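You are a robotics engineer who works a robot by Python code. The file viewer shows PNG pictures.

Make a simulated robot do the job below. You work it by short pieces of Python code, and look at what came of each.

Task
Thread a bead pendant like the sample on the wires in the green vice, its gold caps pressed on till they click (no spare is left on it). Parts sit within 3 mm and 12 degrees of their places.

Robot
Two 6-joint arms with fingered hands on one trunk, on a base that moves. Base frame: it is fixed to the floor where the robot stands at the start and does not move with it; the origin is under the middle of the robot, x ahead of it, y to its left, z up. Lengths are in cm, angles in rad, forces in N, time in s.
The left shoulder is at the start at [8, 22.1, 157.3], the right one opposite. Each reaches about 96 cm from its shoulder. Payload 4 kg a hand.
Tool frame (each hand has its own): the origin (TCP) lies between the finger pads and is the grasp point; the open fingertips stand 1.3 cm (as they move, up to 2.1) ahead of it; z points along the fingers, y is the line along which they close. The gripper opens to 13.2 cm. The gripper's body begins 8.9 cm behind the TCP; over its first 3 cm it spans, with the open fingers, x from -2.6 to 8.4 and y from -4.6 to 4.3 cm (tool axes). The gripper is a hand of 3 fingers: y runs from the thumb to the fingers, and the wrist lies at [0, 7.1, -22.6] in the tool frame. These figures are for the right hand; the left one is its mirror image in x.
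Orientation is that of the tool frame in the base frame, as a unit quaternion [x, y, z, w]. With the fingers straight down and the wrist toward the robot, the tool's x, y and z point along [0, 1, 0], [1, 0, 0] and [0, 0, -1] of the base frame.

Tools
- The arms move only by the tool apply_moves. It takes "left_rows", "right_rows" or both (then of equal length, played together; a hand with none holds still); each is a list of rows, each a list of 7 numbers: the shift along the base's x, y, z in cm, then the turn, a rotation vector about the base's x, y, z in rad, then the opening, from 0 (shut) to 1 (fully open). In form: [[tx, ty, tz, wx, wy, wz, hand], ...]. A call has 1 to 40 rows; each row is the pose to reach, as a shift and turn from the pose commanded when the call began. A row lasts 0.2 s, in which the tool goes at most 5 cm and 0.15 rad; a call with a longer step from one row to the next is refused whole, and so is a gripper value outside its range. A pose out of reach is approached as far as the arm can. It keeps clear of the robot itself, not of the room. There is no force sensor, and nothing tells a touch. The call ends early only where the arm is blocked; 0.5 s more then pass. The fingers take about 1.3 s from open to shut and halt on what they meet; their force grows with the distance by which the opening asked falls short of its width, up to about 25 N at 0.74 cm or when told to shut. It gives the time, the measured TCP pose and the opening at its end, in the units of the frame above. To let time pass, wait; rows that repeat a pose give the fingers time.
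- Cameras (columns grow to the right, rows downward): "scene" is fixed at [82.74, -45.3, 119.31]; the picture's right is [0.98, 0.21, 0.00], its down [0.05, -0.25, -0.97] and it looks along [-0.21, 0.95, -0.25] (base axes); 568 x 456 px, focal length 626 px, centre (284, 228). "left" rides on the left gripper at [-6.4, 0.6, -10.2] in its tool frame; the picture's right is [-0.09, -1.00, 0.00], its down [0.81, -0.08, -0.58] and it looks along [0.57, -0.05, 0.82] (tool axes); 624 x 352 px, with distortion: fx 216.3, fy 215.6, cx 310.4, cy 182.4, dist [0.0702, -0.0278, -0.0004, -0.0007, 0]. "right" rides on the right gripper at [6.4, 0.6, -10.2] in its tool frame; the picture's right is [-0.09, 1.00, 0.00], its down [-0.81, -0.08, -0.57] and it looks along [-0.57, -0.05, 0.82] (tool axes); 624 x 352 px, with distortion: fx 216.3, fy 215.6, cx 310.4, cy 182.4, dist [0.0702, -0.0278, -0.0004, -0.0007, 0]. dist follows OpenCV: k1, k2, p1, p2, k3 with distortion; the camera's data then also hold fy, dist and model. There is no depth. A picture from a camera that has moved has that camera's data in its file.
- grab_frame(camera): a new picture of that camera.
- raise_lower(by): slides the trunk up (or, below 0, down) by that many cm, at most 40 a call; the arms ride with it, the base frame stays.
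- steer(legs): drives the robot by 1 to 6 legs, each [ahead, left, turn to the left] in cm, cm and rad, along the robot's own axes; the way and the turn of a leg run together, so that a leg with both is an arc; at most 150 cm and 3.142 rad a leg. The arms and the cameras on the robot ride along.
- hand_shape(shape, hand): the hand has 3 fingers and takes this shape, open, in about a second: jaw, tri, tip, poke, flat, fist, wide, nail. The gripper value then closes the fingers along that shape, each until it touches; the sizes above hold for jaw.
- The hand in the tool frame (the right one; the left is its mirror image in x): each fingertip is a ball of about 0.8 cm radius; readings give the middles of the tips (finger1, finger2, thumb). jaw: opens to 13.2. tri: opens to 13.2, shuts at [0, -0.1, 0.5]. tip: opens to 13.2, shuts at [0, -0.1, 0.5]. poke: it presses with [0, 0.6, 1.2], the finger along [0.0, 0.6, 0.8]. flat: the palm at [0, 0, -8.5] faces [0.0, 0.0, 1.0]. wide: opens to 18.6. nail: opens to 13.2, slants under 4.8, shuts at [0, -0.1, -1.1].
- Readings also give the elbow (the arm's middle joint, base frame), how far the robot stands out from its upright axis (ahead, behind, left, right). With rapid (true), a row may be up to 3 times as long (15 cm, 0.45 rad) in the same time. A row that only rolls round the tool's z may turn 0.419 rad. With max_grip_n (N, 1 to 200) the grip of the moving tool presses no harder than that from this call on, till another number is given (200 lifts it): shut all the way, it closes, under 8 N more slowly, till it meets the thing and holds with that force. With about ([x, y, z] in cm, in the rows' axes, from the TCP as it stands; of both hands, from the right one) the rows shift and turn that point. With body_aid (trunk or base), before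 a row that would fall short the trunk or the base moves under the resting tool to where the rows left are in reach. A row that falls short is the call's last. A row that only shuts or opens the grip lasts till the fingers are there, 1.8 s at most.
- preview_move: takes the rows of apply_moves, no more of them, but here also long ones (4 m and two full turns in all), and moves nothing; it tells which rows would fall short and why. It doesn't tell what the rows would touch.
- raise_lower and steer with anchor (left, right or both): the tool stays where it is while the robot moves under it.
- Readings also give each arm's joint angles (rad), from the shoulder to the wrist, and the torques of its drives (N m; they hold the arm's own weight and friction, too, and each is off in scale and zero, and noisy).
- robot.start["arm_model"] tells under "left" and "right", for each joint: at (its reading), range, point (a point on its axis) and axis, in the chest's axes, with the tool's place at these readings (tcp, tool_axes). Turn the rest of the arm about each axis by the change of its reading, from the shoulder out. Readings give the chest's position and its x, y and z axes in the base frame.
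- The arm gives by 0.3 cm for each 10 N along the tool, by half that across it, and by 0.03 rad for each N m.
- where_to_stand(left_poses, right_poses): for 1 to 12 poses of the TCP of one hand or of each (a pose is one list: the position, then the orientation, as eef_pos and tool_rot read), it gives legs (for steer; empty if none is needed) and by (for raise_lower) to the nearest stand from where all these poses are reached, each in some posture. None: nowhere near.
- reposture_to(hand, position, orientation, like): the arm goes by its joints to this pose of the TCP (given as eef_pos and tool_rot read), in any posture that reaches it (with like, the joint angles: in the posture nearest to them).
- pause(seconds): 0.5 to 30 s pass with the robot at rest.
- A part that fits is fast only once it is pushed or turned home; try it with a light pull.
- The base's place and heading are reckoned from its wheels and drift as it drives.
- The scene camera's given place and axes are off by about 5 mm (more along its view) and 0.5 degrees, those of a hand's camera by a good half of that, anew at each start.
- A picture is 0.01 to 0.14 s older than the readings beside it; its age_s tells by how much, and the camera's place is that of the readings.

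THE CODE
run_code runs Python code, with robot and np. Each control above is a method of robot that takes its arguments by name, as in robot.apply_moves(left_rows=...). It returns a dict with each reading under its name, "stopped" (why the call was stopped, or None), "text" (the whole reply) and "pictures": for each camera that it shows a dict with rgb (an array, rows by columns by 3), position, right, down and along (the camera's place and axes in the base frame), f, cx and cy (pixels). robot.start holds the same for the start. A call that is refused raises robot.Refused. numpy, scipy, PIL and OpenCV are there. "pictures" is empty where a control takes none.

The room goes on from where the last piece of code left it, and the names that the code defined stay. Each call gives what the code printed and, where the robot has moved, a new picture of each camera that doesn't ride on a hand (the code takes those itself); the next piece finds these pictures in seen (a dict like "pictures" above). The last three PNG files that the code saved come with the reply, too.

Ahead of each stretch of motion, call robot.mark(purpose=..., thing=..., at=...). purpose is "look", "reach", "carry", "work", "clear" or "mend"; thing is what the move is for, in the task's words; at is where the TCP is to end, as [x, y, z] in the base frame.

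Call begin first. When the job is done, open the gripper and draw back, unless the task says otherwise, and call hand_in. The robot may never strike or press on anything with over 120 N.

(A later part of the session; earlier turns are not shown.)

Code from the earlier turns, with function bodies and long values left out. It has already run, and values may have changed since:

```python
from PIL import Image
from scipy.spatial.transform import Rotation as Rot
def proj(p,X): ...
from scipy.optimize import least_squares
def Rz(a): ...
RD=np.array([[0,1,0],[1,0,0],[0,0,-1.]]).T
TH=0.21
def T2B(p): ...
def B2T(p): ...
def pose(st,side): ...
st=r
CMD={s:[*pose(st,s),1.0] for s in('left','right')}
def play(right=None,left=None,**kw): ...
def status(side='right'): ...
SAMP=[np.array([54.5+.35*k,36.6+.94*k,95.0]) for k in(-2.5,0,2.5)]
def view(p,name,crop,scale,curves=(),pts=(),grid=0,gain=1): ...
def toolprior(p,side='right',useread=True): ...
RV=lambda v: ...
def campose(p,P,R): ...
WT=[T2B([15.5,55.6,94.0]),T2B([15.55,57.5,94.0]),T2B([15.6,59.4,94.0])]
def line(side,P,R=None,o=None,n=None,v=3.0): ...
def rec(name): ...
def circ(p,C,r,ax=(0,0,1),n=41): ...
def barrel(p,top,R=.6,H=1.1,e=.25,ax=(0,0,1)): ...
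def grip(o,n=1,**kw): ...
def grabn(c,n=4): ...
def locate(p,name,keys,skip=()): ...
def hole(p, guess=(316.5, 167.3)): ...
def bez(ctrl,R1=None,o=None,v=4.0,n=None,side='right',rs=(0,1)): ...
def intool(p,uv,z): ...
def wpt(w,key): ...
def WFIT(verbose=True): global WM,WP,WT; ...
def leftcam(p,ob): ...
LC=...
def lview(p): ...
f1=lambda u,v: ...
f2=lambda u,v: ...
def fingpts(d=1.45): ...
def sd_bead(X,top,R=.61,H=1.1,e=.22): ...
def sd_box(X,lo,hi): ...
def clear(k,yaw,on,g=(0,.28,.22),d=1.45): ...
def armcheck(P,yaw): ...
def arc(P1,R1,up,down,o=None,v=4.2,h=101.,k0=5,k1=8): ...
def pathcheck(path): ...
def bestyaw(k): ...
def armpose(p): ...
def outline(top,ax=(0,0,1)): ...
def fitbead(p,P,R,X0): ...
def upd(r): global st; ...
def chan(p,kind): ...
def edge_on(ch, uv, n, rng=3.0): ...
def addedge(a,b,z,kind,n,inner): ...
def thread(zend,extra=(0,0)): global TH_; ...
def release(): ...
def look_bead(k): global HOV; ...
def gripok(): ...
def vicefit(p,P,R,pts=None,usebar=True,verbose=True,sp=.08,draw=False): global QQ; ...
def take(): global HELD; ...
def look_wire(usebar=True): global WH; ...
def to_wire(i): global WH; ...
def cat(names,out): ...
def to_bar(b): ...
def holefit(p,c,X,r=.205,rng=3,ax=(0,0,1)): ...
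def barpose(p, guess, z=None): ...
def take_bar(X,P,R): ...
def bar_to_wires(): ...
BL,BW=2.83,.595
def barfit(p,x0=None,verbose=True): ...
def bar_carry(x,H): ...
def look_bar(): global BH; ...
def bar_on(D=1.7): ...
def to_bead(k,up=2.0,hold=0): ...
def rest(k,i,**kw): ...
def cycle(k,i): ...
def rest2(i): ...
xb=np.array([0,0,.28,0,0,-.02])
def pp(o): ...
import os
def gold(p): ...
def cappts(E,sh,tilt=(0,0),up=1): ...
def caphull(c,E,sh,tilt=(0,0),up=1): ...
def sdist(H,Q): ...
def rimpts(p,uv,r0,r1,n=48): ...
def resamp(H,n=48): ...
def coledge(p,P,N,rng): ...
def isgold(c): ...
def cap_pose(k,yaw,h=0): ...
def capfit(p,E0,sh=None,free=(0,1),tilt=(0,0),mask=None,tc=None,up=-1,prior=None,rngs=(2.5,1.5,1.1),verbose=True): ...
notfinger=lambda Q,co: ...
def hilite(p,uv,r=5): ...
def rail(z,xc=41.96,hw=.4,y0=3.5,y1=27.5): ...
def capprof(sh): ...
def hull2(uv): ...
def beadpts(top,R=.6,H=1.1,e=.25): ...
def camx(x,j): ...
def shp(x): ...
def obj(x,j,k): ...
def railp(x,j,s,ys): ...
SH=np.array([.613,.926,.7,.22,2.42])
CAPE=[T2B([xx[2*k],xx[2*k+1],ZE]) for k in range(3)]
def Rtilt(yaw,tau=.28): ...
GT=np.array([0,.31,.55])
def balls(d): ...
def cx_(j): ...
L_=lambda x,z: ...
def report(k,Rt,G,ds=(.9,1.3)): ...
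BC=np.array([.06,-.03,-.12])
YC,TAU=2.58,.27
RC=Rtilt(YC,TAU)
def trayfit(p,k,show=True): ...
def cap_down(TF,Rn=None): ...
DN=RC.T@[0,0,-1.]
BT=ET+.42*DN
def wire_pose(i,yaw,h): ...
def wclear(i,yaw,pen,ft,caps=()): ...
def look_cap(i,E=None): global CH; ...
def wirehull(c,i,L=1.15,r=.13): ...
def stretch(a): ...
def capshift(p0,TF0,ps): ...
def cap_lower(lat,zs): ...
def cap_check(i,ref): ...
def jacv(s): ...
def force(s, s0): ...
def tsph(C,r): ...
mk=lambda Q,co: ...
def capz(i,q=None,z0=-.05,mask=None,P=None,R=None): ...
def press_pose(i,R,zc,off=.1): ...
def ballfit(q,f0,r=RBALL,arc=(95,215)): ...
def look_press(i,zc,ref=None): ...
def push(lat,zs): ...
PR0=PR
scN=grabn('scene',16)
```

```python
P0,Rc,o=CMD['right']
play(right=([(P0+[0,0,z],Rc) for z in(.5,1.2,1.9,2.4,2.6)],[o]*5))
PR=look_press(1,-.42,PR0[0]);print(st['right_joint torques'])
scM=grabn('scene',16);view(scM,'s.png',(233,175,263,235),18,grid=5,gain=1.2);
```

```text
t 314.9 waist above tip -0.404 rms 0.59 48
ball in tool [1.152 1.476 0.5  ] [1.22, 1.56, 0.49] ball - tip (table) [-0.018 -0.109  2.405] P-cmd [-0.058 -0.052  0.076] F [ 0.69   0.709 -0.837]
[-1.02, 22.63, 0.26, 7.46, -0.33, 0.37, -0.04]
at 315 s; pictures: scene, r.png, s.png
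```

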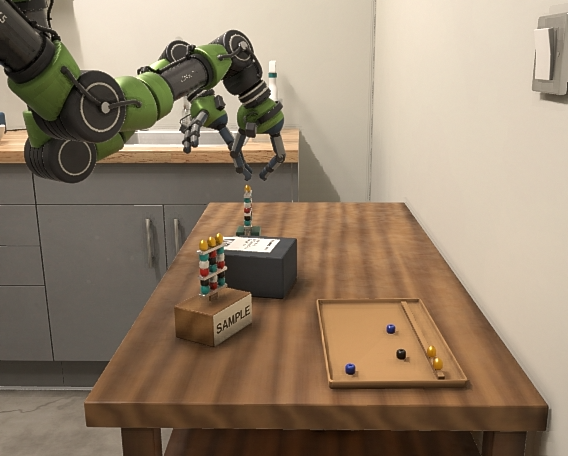

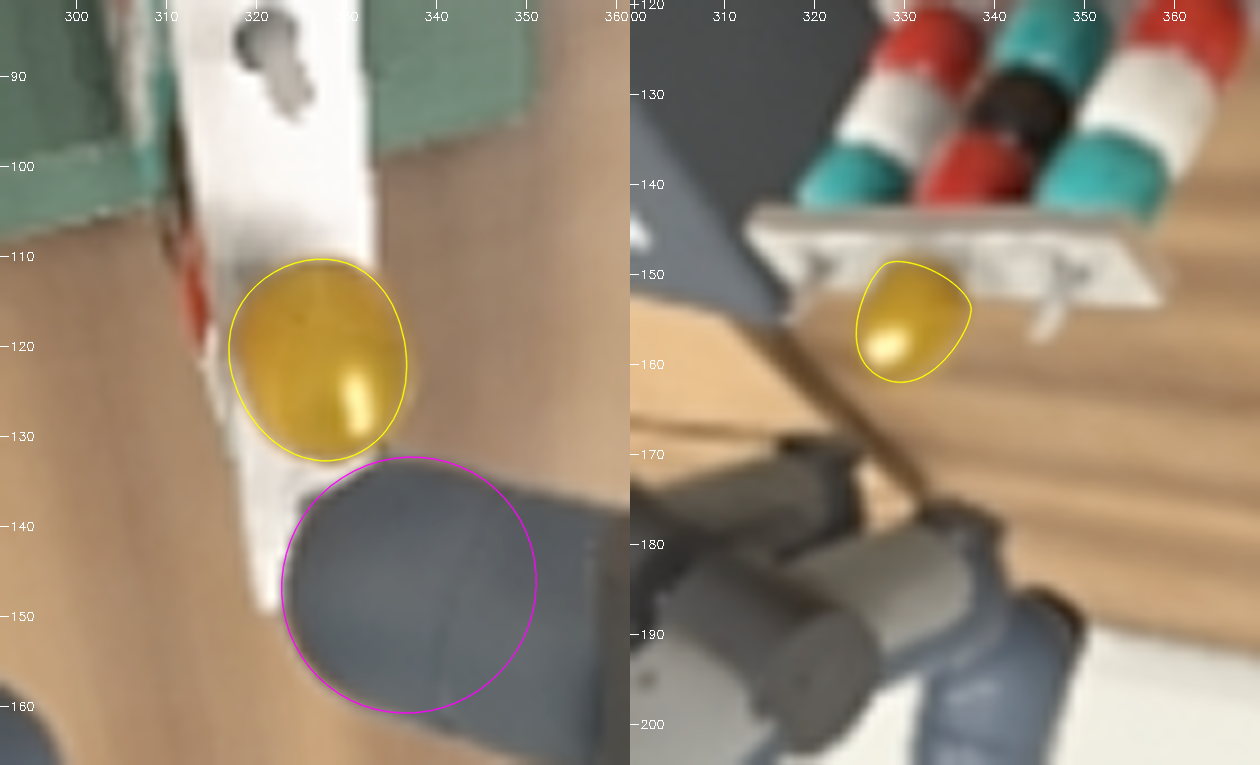

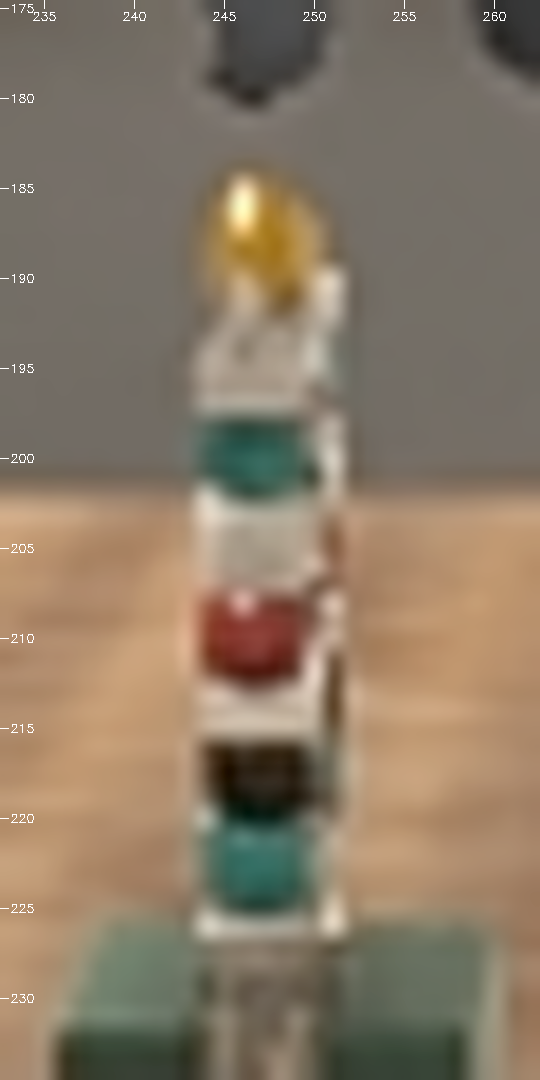

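```python
def scam(p,du):
    q=dict(p);q['cx']=p['cx']+du[0];q['cy']=p['cy']+du[1];return q
def boxl(c,C,yaw,z,t=.3):
    o=[C+Rz(yaw)@[sx*BW,sy*BL,0]+[0,0,z-dz] for dz in(0,t) for sx,sy in((1,1),(1,-1),(-1,-1),(-1,1),(1,1))];return proj(c,o[:5]),proj(c,o[5:])
# sample: points picked in the picture
cs_=scam(scN,(2.8,-9.5))
obs={'t0':(202.8,238.9),'t1':(211.0,235.7),'t2':(218.6,232.4),'c_top':(203,254.4),'c_mid':(203.5,280.2),'l_top':(196.3,252.0),'r_top':(226,245.7),'r_mid':(226.6,270.0)}
def mod(x):
    C=np.array([x[0],x[1],x[2]]);Rr=Rz(x[3]);w=lambda a,b,z:C+Rr@[a,b,0]+[0,0,z]
    return {'t0':w(0,-1.896,x[4]),'t1':w(0,0,x[4]),'t2':w(0,1.896,x[4]),'c_top':w(BW,-BL,-.3),'c_mid':w(BW,-BL,-.3-x[5]),'l_top':w(-BW,-BL,-.3),'r_top':w(BW,BL,-.3),'r_mid':w(BW,BL,-.3-x[5])}
r=least_squares(lambda x:np.concatenate([proj(cs_,mod(x)[k])-obs[k] for k in obs]),[54.5,36.6,93.6,-.35,1.5,3.6]);print(r.x,r.fun.round(2),np.sqrt(np.diag(np.linalg.inv(r.jac.T@r.jac)))*.3)
x=r.x;C=x[:3];cv=[*boxl(cs_,C,x[3],0),*boxl(cs_,C,x[3],-x[5]),*boxl(cs_,C,x[3],-x[5]-2.5*x[5]/3.6)]
a=view(scN,None,(190,228,234,302),13,cv,grid=5,gain=1.15)
co=scam(scM,np.array([246.1,194.2])-proj(scM,WT[0]-[0,0,1.15]));cv=[*boxl(co,WT[1],WM[3],-1.15),*boxl(co,WT[1],WM[3],-4.75),*boxl(co,WT[1],WM[3],-7.25),caphull(co,WT[1]+[0,0,-.404],SH)]
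b=view(scM,None,(236,180,260,232),18,cv,grid=5,gain=1.15);Image.fromarray(a).save('a.png');Image.fromarray(b).save('b.png');cat(['a.png','b.png'],'r.png');os.remove('a.png');os.remove('b.png')
```

```text
[51.311 43.843 90.059 -0.371  1.862  4.216] [ 0.26 -0.38  0.08 -0.07  0.25  0.43 -0.52 -0.22 -0.09  0.    0.28  0.86 -0.15 -0.64 -0.11  0.  ] [0.475 1.354 0.456 0.015 0.056 0.074]
at 315 s; pictures: r.png
```

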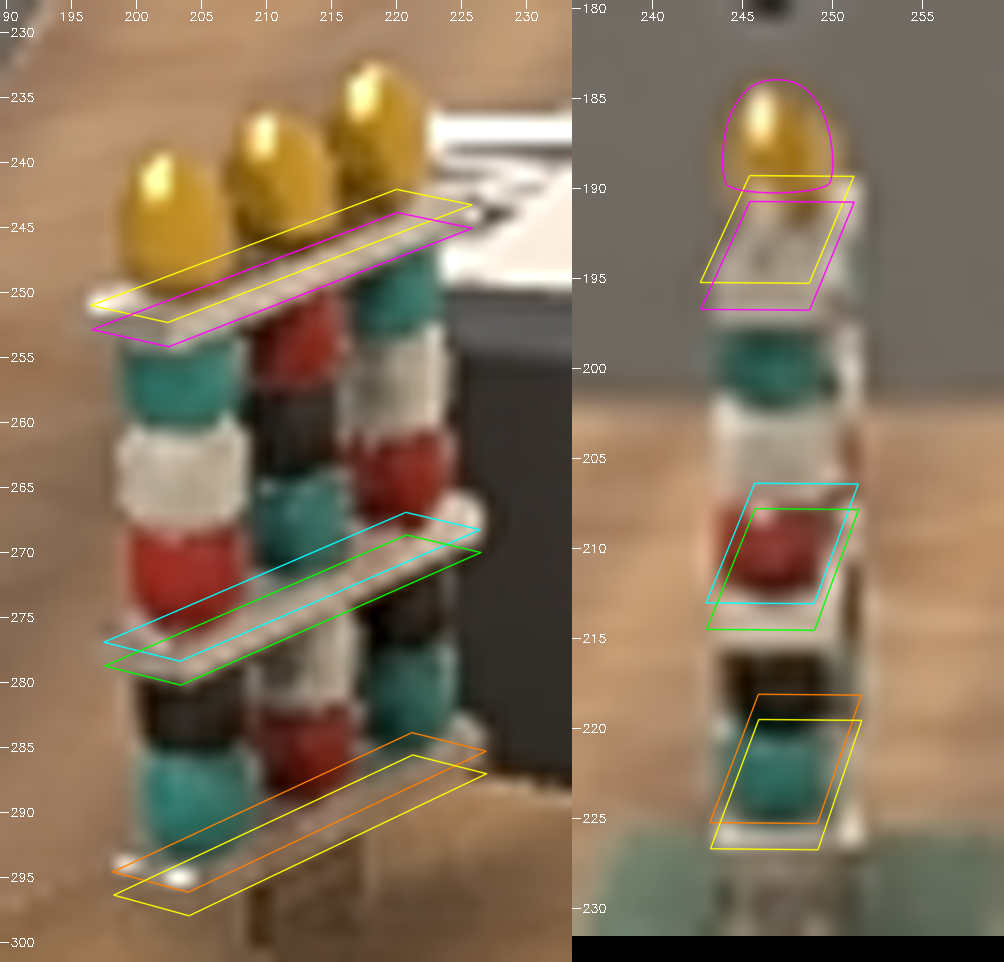

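```python
RL=Rz(WM[3]+np.pi-.005)@RD;PB=WT[1]+[0,0,-.87]-RL@[.02,-.02,0]-[0,.03,.06];P0,Rc,o=CMD['right'];print(PB,P0)
robot.mark(purpose='work',thing='gold cap',at=list(map(float,PB)))
w=Rot.from_matrix(RL@Rc.T).as_rotvec();d=PB-P0
path=[(P0+np.r_[d[:2]*s,d[2]*u],RV(w*s)@Rc) for s,u in((.15,0),(.5,.03),(.85,.12),(1,.28),(1,.55),(1,.85),(1,1))]
play(right=(path,[.14]*7));status()
q=grabn('right',3);P,R=vicefit(q,*toolprior(q),usebar=False);print([R.T@(w_-P) for w_ in WT])
Image.fromarray(np.hstack([view(q,None,(275,110,355,215),8,grid=10,gain=1.3),view(grabn('left',3),None,(295,110,375,215),8,grid=10)])).save('r.png')
```

```text
[49.005 73.189 93.094] [50.53  74.323 96.902]
right t 316.7 T [15.506 57.255 92.99 ] err [ 0.025  0.041 -0.104] rot [ 0.    -0.003 -0.005] gap 1.97 [[1.18, 1.68, 0.57], [-1.2, 1.8, 0.5], [-0.11, -1.8, 0.45]] q [-1.059, 0.714, 0.0, 1.033, -0.62, -1.414, -2.051] chest [11.16, 33.17, 139.28]
fit [-0.045  0.039  0.115  0.001  0.    -0.001] n 34 edge res {0: -0.01, 1: -0.16, 2: 0.28, 5: 0.1, 6: 0.1} []
[array([ 1.909, -0.053, -0.885]), array([ 0.014, -0.03 , -0.886]), array([-1.882, -0.007, -0.887])]
at 317 s; pictures: scene, r.png
```

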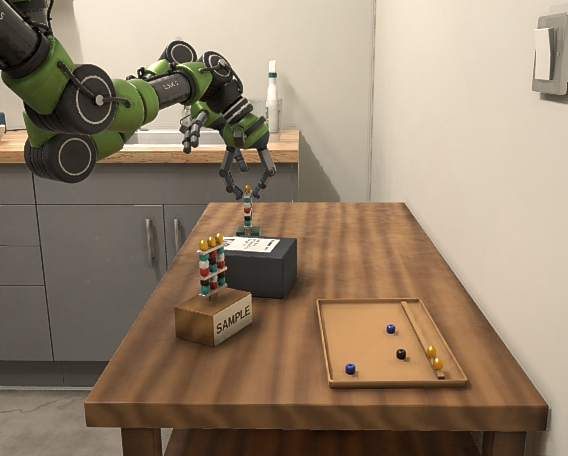

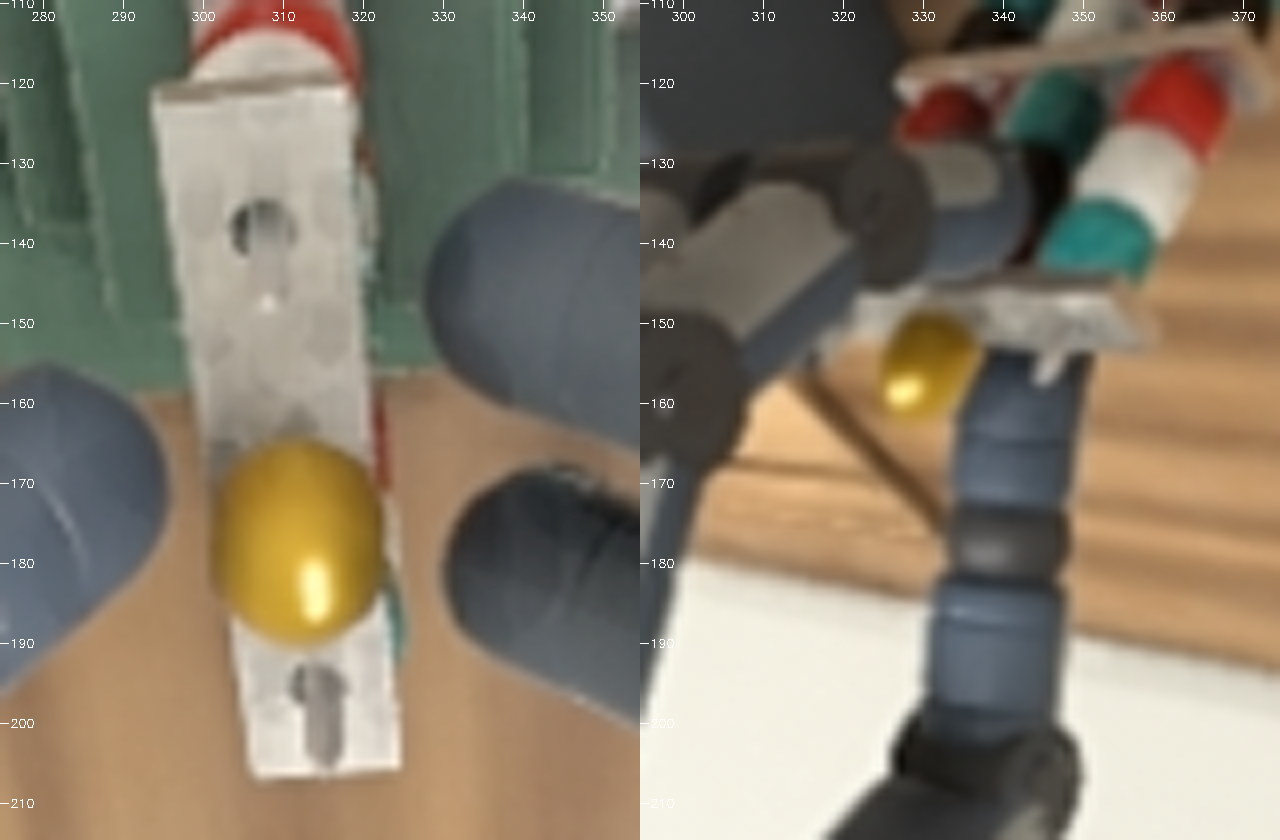

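```python
grip(0,max_grip_n=3.5);g0=grabn('right',3);l0=grabn('left',3);P0,Rc,_=CMD['right']
play(right=([(P0+[0,0,z],Rc) for z in(.2,.42,.6)],[0]*3))
g1=grabn('right',3);l1=grabn('left',3)
for g in(g0,g1):
    P,R=vicefit(g,*toolprior(g),usebar=False,verbose=False);x_,H_=barfit(g,xb,verbose=False);z=capz(1,g,-.4,P=P,R=R)[4]
    print('P-cmd z %.2f'%(P[2]-(P0[2] if g is g0 else CMD['right'][0][2])),'bar top vs tip %.2f'%((P+R@x_[:3])[2]-WT[1][2]),'bar in tool',x_,force(g['st'],g0['st'])[0],g['st']['right_fingertips'])
Image.fromarray(np.hstack([view(g,None,(285,110,345,215),6,grid=10,gain=1.3) for g in(g0,g1)]+[view(l,None,(305,110,370,215),6,grid=10) for l in(l0,l1)])).save('r.png')
```

```text
t 318.0 waist above tip -0.336 rms 0.75 48
P-cmd z 0.03 bar top vs tip -0.96 bar in tool [ 0.034 -0.042  0.056  0.024  0.003 -0.019] [0. 0. 0.] [[1.15, 1.17, 0.53], [-1.14, 1.19, 0.51], [-0.06, -1.4, 0.34]]
t 319.1 waist above tip -0.341 rms 0.69 48
P-cmd z -0.05 bar top vs tip -0.66 bar in tool [ 0.134 -0.054  0.282 -0.005  0.032 -0.021] [ 0.185  0.153 -2.415] [[1.15, 1.17, 0.53], [-1.17, 1.23, 0.59], [-0.06, -1.4, 0.34]]
at 319 s; pictures: scene, r.png
```

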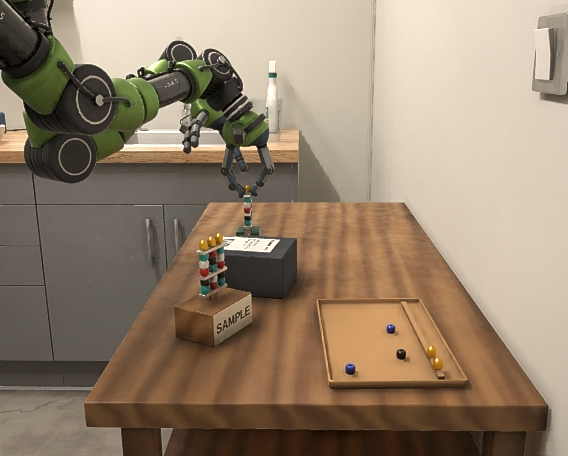

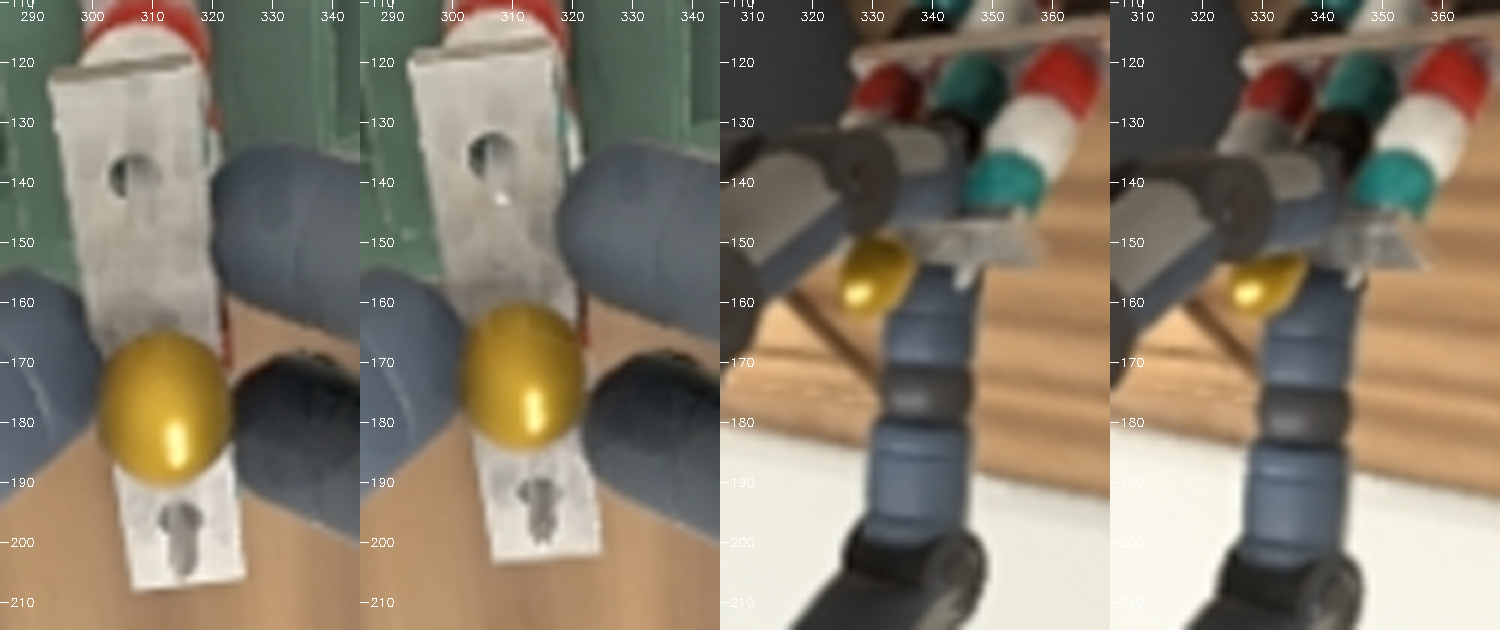

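```python
def sd_cap(X,E):
    pr=capprof(SH);pr=np.vstack([pr,[[.55,-.32],[.45,-.42]]]);rz=np.c_[np.linalg.norm((X-E)[:,:2],axis=1),(X-E)[:,2]]
    return np.linalg.norm(rz[:,None]-pr[None],axis=2).min(1)
def wclear2(i,yaw,pen,d=0,caps=(1,)):
    ft=[[1.2,.78+d,.52],[-1.17,.92+d,.56],[-.03,-.9-d,.45]]
    R=Rtilt(yaw,TAU);P=WT[i]-[0,0,pen]-R@BT;t=np.linspace(0,1,12)[:,None];o=[]
    for f,dv,r_,n in zip(ft,([0,1.85,-1.7],[0,1.85,-1.7],[0,-1.9,-1.9]),(.8,.8,.87),'BAT'):
        X=P+(np.array(f)+t*dv)@R.T;cw=min((sd_cap(X,WT[j]-[0,0,.4])-r_).min() for j in caps)
        nail=P+np.array([np.array(f)+[s_*.45,0,.97] for s_ in(-1,0,1)])@R.T
        bx=lambda X:sd_box((X-WT[1])@Rz(WM[3]),(-BW,-BL,-1.45),(BW,BL,-1.1))
        o.append('%s cap %.2f bar %.2f nail %.2f'%(n,cw,(bx(X)-r_).min(),bx(nail).min()))
    return o
for y in(2.5,2.6,2.7,2.8): print(2,y,wclear2(2,y,.3),wclear2(2,y,.3,.5)[0::2])
for y in(3.3,3.4,3.5,3.6,3.7): print(0,y,wclear2(0,y,.3))
PL,RLf=pose(st,'left')
def handpts(P,R,d,mir=1):
    o=[]
    for x_,s_ in((1.2,1),(-1.2,1),(0,-1)):
        ch=np.array([[x_,s_*d,.5],[x_,s_*(d+2.2*(1-d/9)),-1.8-.8*d/7.4],[x_,s_*(5.2+.3*d),-5.5],[x_,s_*3.5,-10]]);o+=[a+(b-a)*t for a,b in zip(ch,ch[1:]) for t in np.linspace(0,1,6)]
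    o+=[[mir*x_,y_,z_] for x_ in(-2,3,8) for y_ in(-4,0,4) for z_ in(-9,-13)]
    return P+np.array(o)@R.T
XL=handpts(PL,RLf,7.4,-1);print([B2T(PL+RLf@f).round(1) for f in st['left_fingertips']])
for i,y in((1,3.04),(2,2.6),(2,2.7),(2,2.8),(0,3.5)):
    P_,R_=wire_pose(i,y,0);print(i,y,[np.linalg.norm(handpts(P_+[0,0,h],R_,1.)[:,None]-XL[None],axis=2).min().round(1) for h in(0,2,5,8)])
print(np.linalg.norm(handpts(WT[2],Rz(TH+2.9)@RD,1.)[:,None]-XL[None],axis=2).min())
```

```text
2 2.5 ['B cap 0.20 bar 0.35 nail 0.28', 'A cap 1.87 bar 0.84 nail 0.62', 'T cap 0.20 bar 0.42 nail 0.29'] ['B cap 0.69 bar 0.61 nail 0.63', 'T cap 0.31 bar 0.57 nail 0.66']
2 2.6 ['B cap 0.08 bar 0.33 nail 0.27', 'A cap 1.88 bar 0.84 nail 0.61', 'T cap 0.32 bar 0.44 nail 0.35'] ['B cap 0.56 bar 0.58 nail 0.64', 'T cap 0.47 bar 0.62 nail 0.75']
2 2.7 ['B cap -0.04 bar 0.30 nail 0.26', 'A cap 1.88 bar 0.84 nail 0.61', 'T cap 0.44 bar 0.46 nail 0.41'] ['B cap 0.42 bar 0.55 nail 0.64', 'T cap 0.62 bar 0.67 nail 0.83']
2 2.8 ['B cap -0.16 bar 0.29 nail 0.26', 'A cap 1.88 bar 0.84 nail 0.60', 'T cap 0.55 bar 0.48 nail 0.45'] ['B cap 0.28 bar 0.51 nail 0.64', 'T cap 0.76 bar 0.71 nail 0.90']
0 3.3 ['B cap 1.70 bar 0.30 nail 0.15', 'A cap -0.09 bar 0.81 nail 0.62', 'T cap 0.56 bar 0.48 nail 0.52']
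0 3.4 ['B cap 1.71 bar 0.31 nail 0.17', 'A cap 0.02 bar 0.82 nail 0.65', 'T cap 0.44 bar 0.46 nail 0.46']
0 3.5 ['B cap 1.71 bar 0.31 nail 0.18', 'A cap 0.14 bar 0.84 nail 0.69', 'T cap 0.32 bar 0.44 nail 0.41']
0 3.6 ['B cap 1.71 bar 0.31 nail 0.19', 'A cap 0.26 bar 0.86 nail 0.73', 'T cap 0.20 bar 0.42 nail 0.37']
0 3.7 ['B cap 1.70 bar 0.30 nail 0.19', 'A cap 0.39 bar 0.88 nail 0.76', 'T cap 0.08 bar 0.40 nail 0.32']
[array([  3.6,  59.6, 101.3]), array([  5.2,  58.7, 102.8]), array([14.2, 68.6, 96. ])]
1 3.04 [np.float64(6.3), np.float64(6.1), np.float64(7.0), np.float64(8.4)]
2 2.6 [np.float64(5.6), np.float64(5.2), np.float64(6.0), np.float64(7.3)]
2 2.7 [np.float64(5.6), np.float64(5.3), np.float64(6.0), np.float64(7.4)]
2 2.8 [np.float64(5.7), np.float64(5.4), np.float64(6.1), np.float64(7.6)]
0 3.5 [np.float64(8.2), np.float64(8.1), np.float64(8.4), np.float64(9.0)]
5.582566059523697
at 319 s; pictures: none, as the robot has not moved
```

```python
P0,Rc,_=CMD['right'];robot.mark(purpose='clear',thing='spacer bar',at=list(map(float,P0+[0,0,3])))
play(right=([(P0-[0,0,.25],Rc),(P0-[0,0,.25],Rc)],[0,.14]))
LEFTC=[1,2];P1=CAPE[1]-RC@GT-BC+[0,0,1.9]
path,op=arc(P1,RC,3,1.5,.14,k0=4,k1=12);n=len(op);op=[.14 if i<n//2 else .09 for i in range(n)];print(n,pathcheck(path))
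robot.mark(purpose='reach',thing='gold cap',at=list(map(float,P1-[0,0,1.9])))
play(right=(path,op));status()
p=grabn('right',4);TF=trayfit(p,1);HC3=(p,*TF)
view(grabn('left',3),'s.png',(295,80,390,180),8);
```

```text
24 joint margin 0.43, forearm-sample 15.4, box 8.2
right t 325.4 T [42.4    8.386 84.32 ] err [0.208 0.035 0.127] rot [-0.002 -0.004  0.001] gap 1.08 [[1.21, 1.35, 0.47], [-1.24, 1.4, 0.52], [0.0, -1.51, 0.48]] q [-0.044, 0.578, 0.0, 1.018, -0.178, -1.011, -2.407] chest [11.31, 32.88, 139.36]
fit [-0.021  0.129  0.03   0.    -0.     0.    -0.054 -0.025] sd [0.011 0.018 0.028] [(1, 29, np.float64(0.05)), (2, 32, np.float64(0.04)), ('b', 32, np.float64(0.05))] 
P-cmd [0.074 0.086 0.001] cap in tool [0.615 0.065 2.464] to go [-0.069 -0.14  -2.02 ]
at 325 s; pictures: scene, r.png, s.png
```

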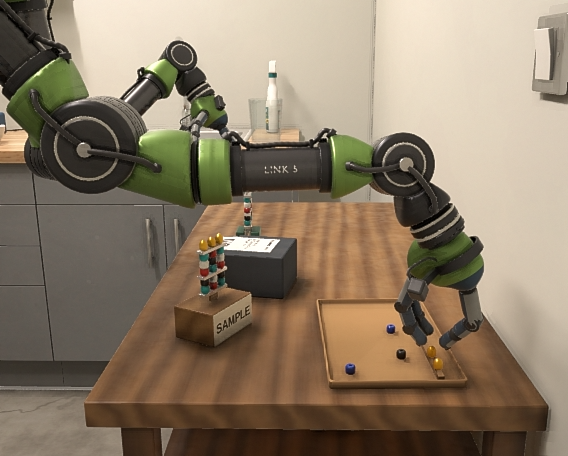

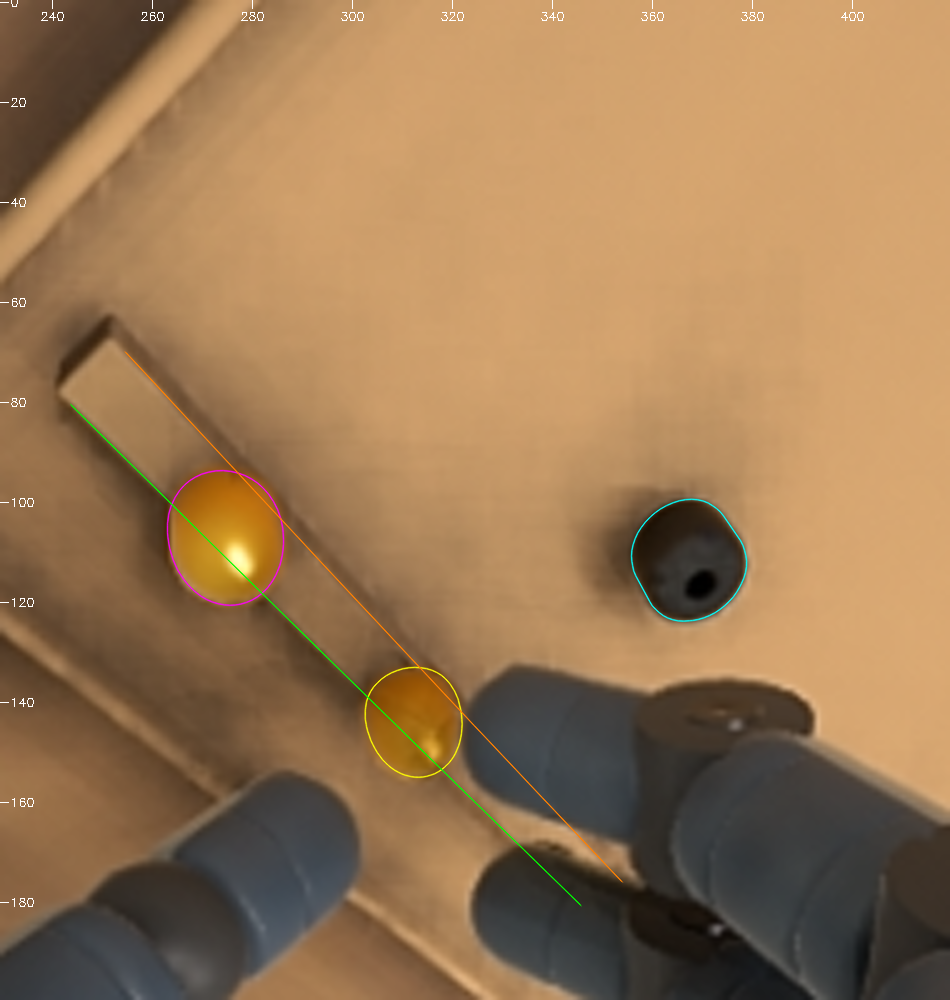

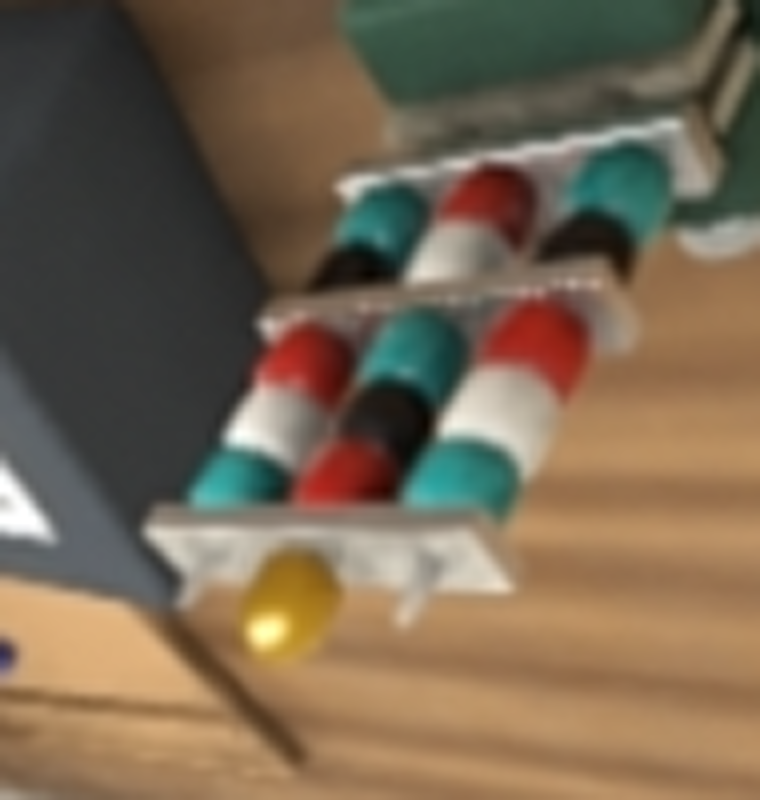

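```python
cap_down(TF,Rtilt(2.6,TAU))
p=grabn('right',4);TF=trayfit(p,1);HD3=(p,*TF);print(st['right_joint torques'])
```

```text
right t 327.0 T [42.094  8.246 82.14 ] err [ 0.002 -0.032 -0.033] rot [-0.001 -0.004  0.   ] gap 1.16 [[1.21, 1.35, 0.47], [-1.24, 1.4, 0.52], [0.0, -1.49, 0.4]] q [-0.042, 0.585, 0.0, 0.946, -0.175, -0.944, -2.417] chest [11.29, 32.88, 139.36]
fit [-0.009  0.176  0.021  0.001  0.001 -0.001 -0.023 -0.024] sd [0.008 0.018 0.025] [(1, 32, np.float64(-0.1)), (2, 32, np.float64(0.18)), ('b', 26, np.float64(-0.18))] 
P-cmd [ 0.028  0.127 -0.072] cap in tool [-0.004  0.234  0.466] to go [ 0.077 -0.041  0.072]
[-1.34, 20.86, 0.33, 7.15, -0.16, 0.56, 0.04]
at 327 s; pictures: scene, r.png
```

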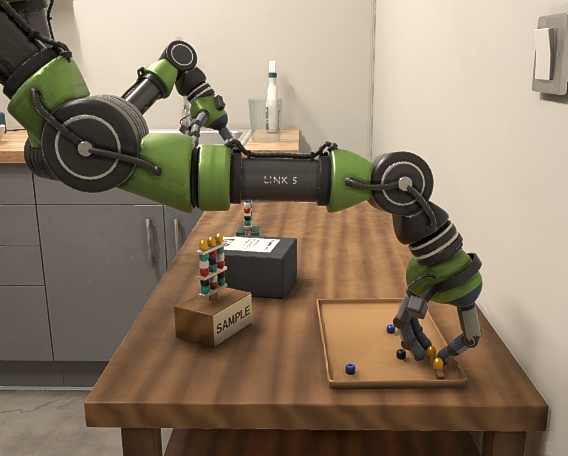

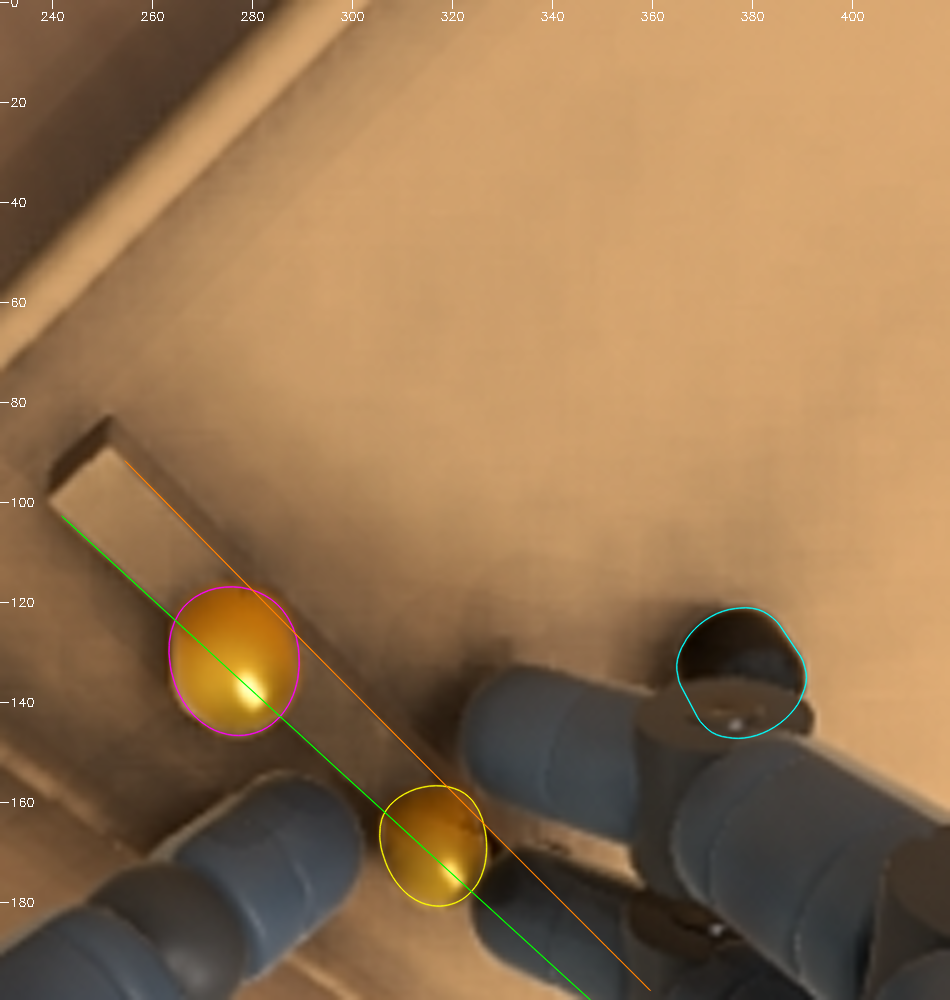

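```python
GT=np.array([.035,.325,.56])
Pn,Ra,En=TF;P0,Rc,o=CMD['right'];d=En-Ra@GT-Pn;print(d)
play(right=([(P0+d*1.1,Rc)],[o]))
p=grabn('right',4);TF=trayfit(p,1,show=False);HD3=(p,*TF);e=TF[1].T@(TF[2]-TF[0])
if np.abs(e-GT).max()<.075:
    grip(0,max_grip_n=1.6);status();q=grabn('right',4);P0,Rc,_=CMD['right']
    robot.mark(purpose='carry',thing='gold cap',at=list(map(float,WT[2]+[0,0,1.3])))
    play(right=([(P0+[0,0,z],Rc) for z in(.12,.3)],[0]*2));status();q2=grabn('right',4)
    for z in(p,q,q2): print(hilite(z,(321,173),4),hilite(z,(280,136)))
    Image.fromarray(np.hstack([view(z,None,(295,140,345,195),10,grid=10,gain=1.4) for z in(p,q,q2)])).save('r.png')
```

```text
[ 0.103 -0.016  0.088]
fit [-0.039  0.152 -0.046  0.    -0.     0.    -0.027 -0.029] sd [0.008 0.018 0.025] [(1, 32, np.float64(-0.03)), (2, 32, np.float64(0.18)), ('b', 26, np.float64(-0.11))] 
P-cmd [ 0.01   0.14  -0.126] cap in tool [0.037 0.323 0.511] to go [ 0.004 -0.015  0.046]
right t 328.9 T [42.287  8.195 82.39 ] err [ 0.089 -0.024  0.12 ] rot [-0.001 -0.004  0.   ] gap 0.03 [[1.23, 0.85, 0.46], [-1.19, 0.93, 0.65], [-0.04, -1.11, 0.33]] q [-0.04, 0.588, 0.0, 0.942, -0.173, -0.944, -2.419] chest [11.28, 32.88, 139.36]
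right t 329.8 T [42.314  8.271 82.63 ] err [0.099 0.056 0.06 ] rot [-0.001 -0.004  0.   ] gap 0.01 [[1.23, 0.85, 0.46], [-1.19, 0.93, 0.65], [-0.04, -1.11, 0.33]] q [-0.042, 0.586, 0.0, 0.955, -0.171, -0.953, -2.421] chest [11.3, 32.89, 139.36]
[321.495 173.307] [281.2   136.018]
[319.645 171.438] [281.615 134.791]
[319.95  171.456] [281.034 132.098]
at 330 s; pictures: scene, r.png
```

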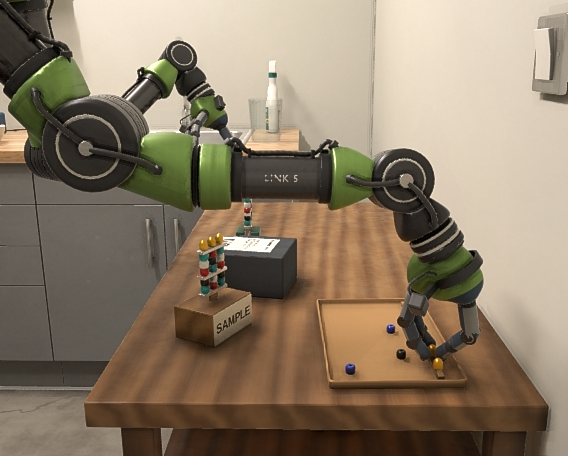

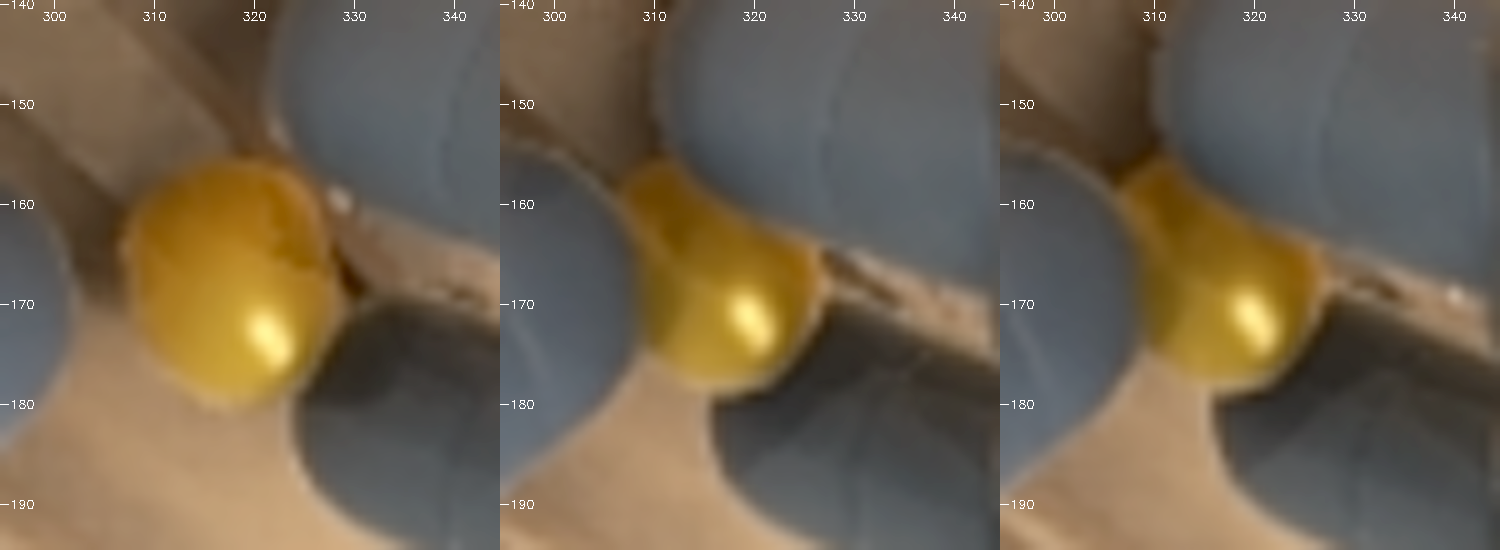

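```python
ET=np.array([.09,.24,.60]);BT=ET+.42*DN
P1,R1=wire_pose(2,2.53,.65)
path,op=arc(P1,R1,2,1.8,0,v=3.6,h=102,k0=13,k1=4.5);print(len(op),pathcheck(path))
play(right=(path,op));status();look_cap(2)
view(CH[1],'s.png',(180,0,460,220),4,pts=list(QQ));
```

```text
29 joint margin 0.28, forearm-sample 15.6, box 8.9
right t 336.0 T [15.861 58.969 95.65 ] err [ 0.068  0.161 -0.031] rot [-0.006  0.003  0.003] gap 0.01 [[1.23, 0.85, 0.46], [-1.19, 0.93, 0.65], [0.07, -1.01, 0.36]] q [-1.037, 0.724, 0.0, 1.096, -0.579, -1.632, -1.506] chest [11.14, 33.07, 139.4]
fit [ 0.081  0.066  0.011  0.001 -0.    -0.001] n 29 edge res {0: 0.09, 1: -0.17, 3: 0.54, 4: -0.01, 5: -0.24} []
P-cmd [0.062 0.117 0.047] hilite [319.871 171.878] tip - cap waist (table axes) [-0.056 -0.024 -1.137] [[1.23, 0.85, 0.46], [-1.19, 0.93, 0.65], [0.07, -1.01, 0.36]]
at 336 s; pictures: scene, r.png, s.png
```

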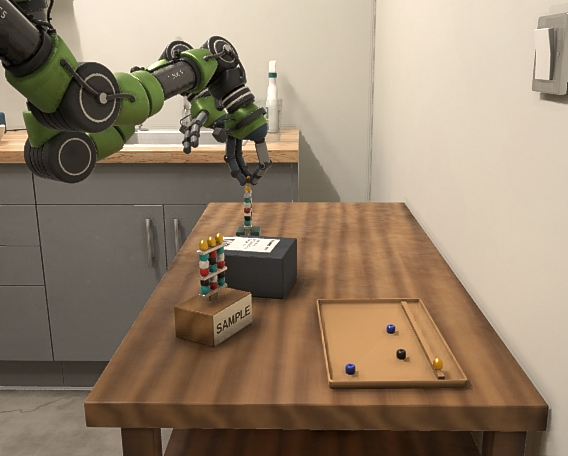

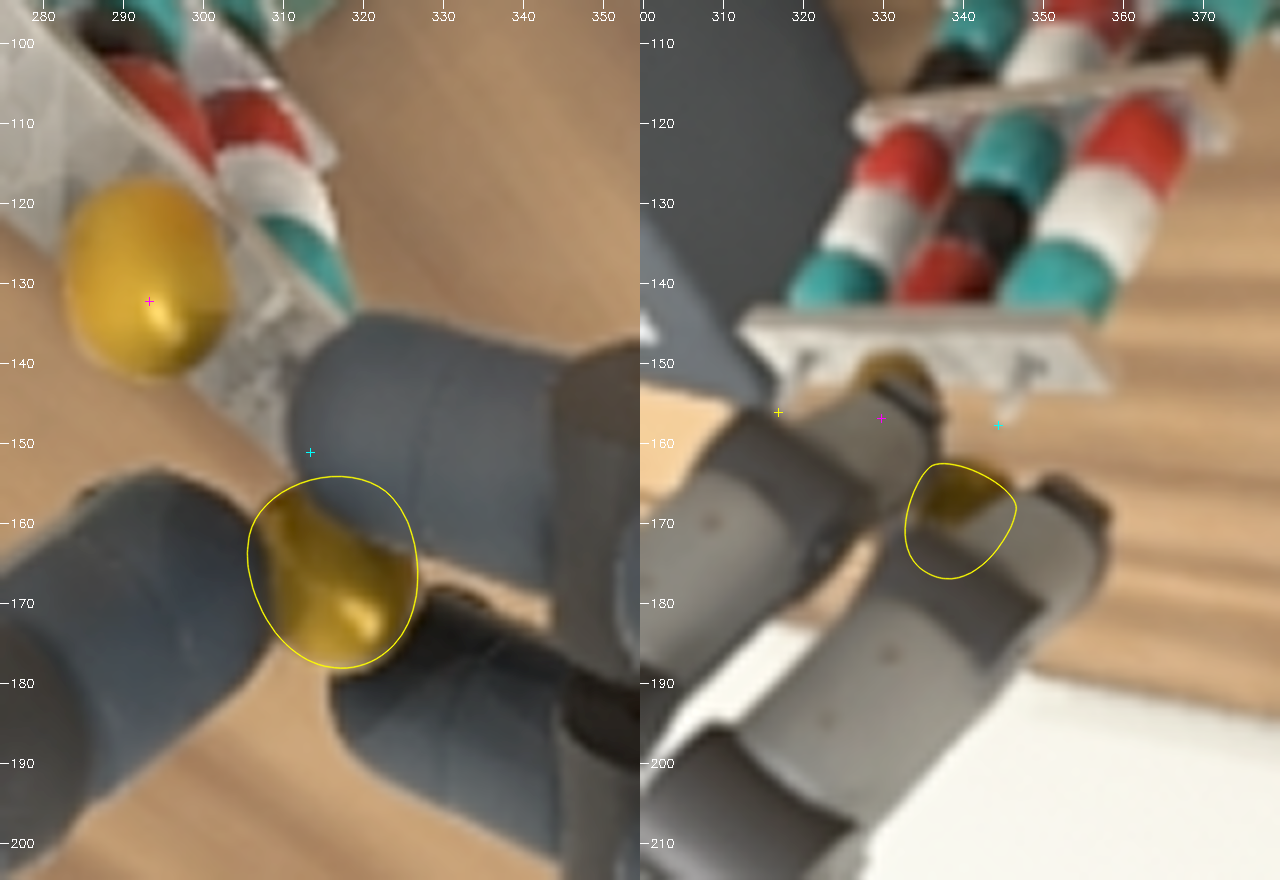

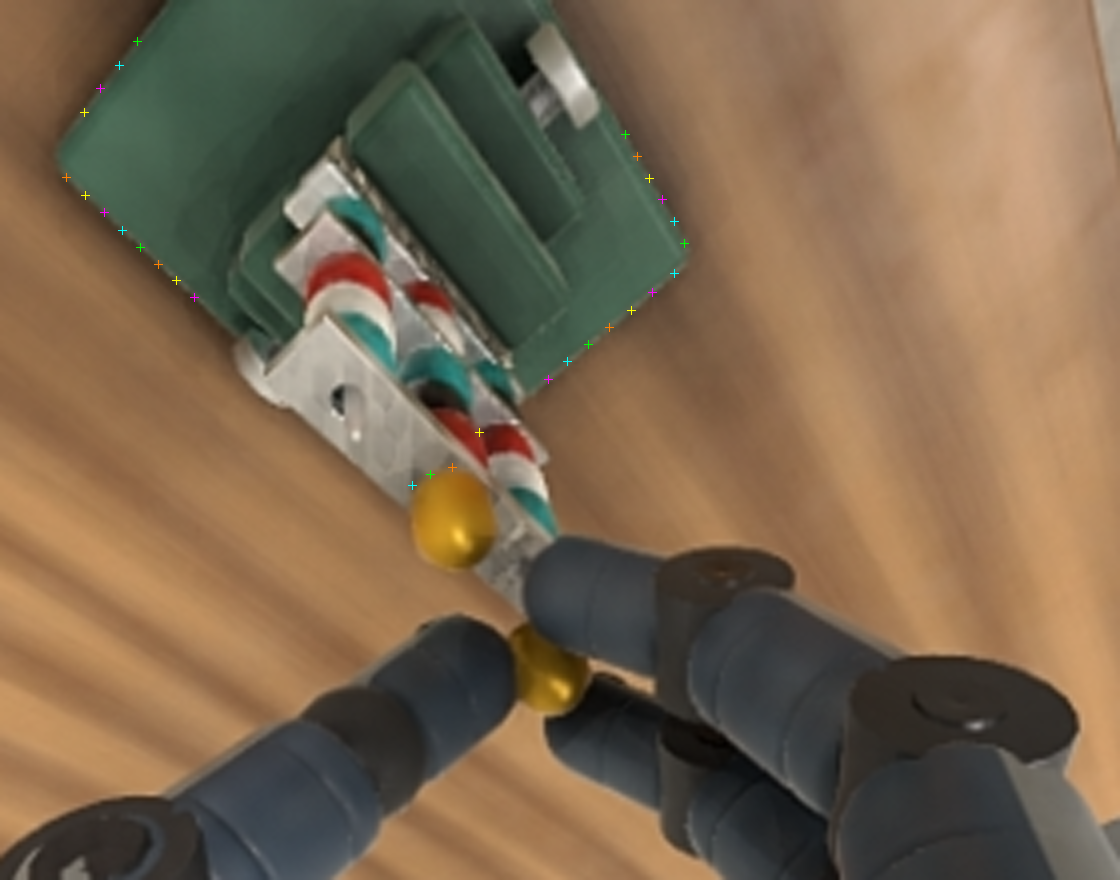

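```python
def posefit(p,caps=((1,-.40),),verbose=True):
    # vice edges (only where one side is green) plus the outlines of caps already on
    P,R=vicefit(p,*toolprior(p),usebar=False,verbose=False);c=campose(p,P,R);off=[]
    for j,z in caps:
        x,Q=capfit(p,WT[j]+[0,0,z],tc=c,up=1,mask=lambda Q,co:~((co[:,2]>co[:,0]*1.05)&(co.max(1)<.55)),verbose=False);off.append(x[:3]-WT[j]-[0,0,z])
        if verbose: print('cap',j,'seen off by',Rz(-TH)@off[-1],'rms %.2f'%sdist(caphull(c,x[:3],SH),Q).std(),len(Q))
    return P,R,np.mean(off,0)
i,p,l,P,R=CH;p=grabn('right',8);l=grabn('left',8);P,R,off=posefit(p);c=campose(p,P,R)
print('tip - waist',Rz(-TH)@(WT[2]-(P+R@ET)),'by cap',Rz(-TH)@(WT[2]-(P-off+R@ET)))
a=view(p,None,(255,90,335,185),9,[caphull(c,WT[1]-[0,0,.4],SH),wirehull(c,0),caphull(c,P+R@ET,SH)],grid=10,gain=1.3)
b=view(lview(l),None,(312,140,357,182),20,[wirehull(LC,2),wirehull(LC,0),caphull(LC,P+R@ET,SH),proj(LC,[P+R@BT,P+R@BT-[0,0,.7]])],grid=5,gain=1.5)
Image.fromarray(np.hstack([a[:840],b])).save('r.png')
```

```text
cap 1 seen off by [-0.026  0.019 -0.   ] rms 0.42 48
tip - waist [-0.05  -0.023 -1.137] by cap [-0.076 -0.004 -1.137]
at 336 s; pictures: r.png
```

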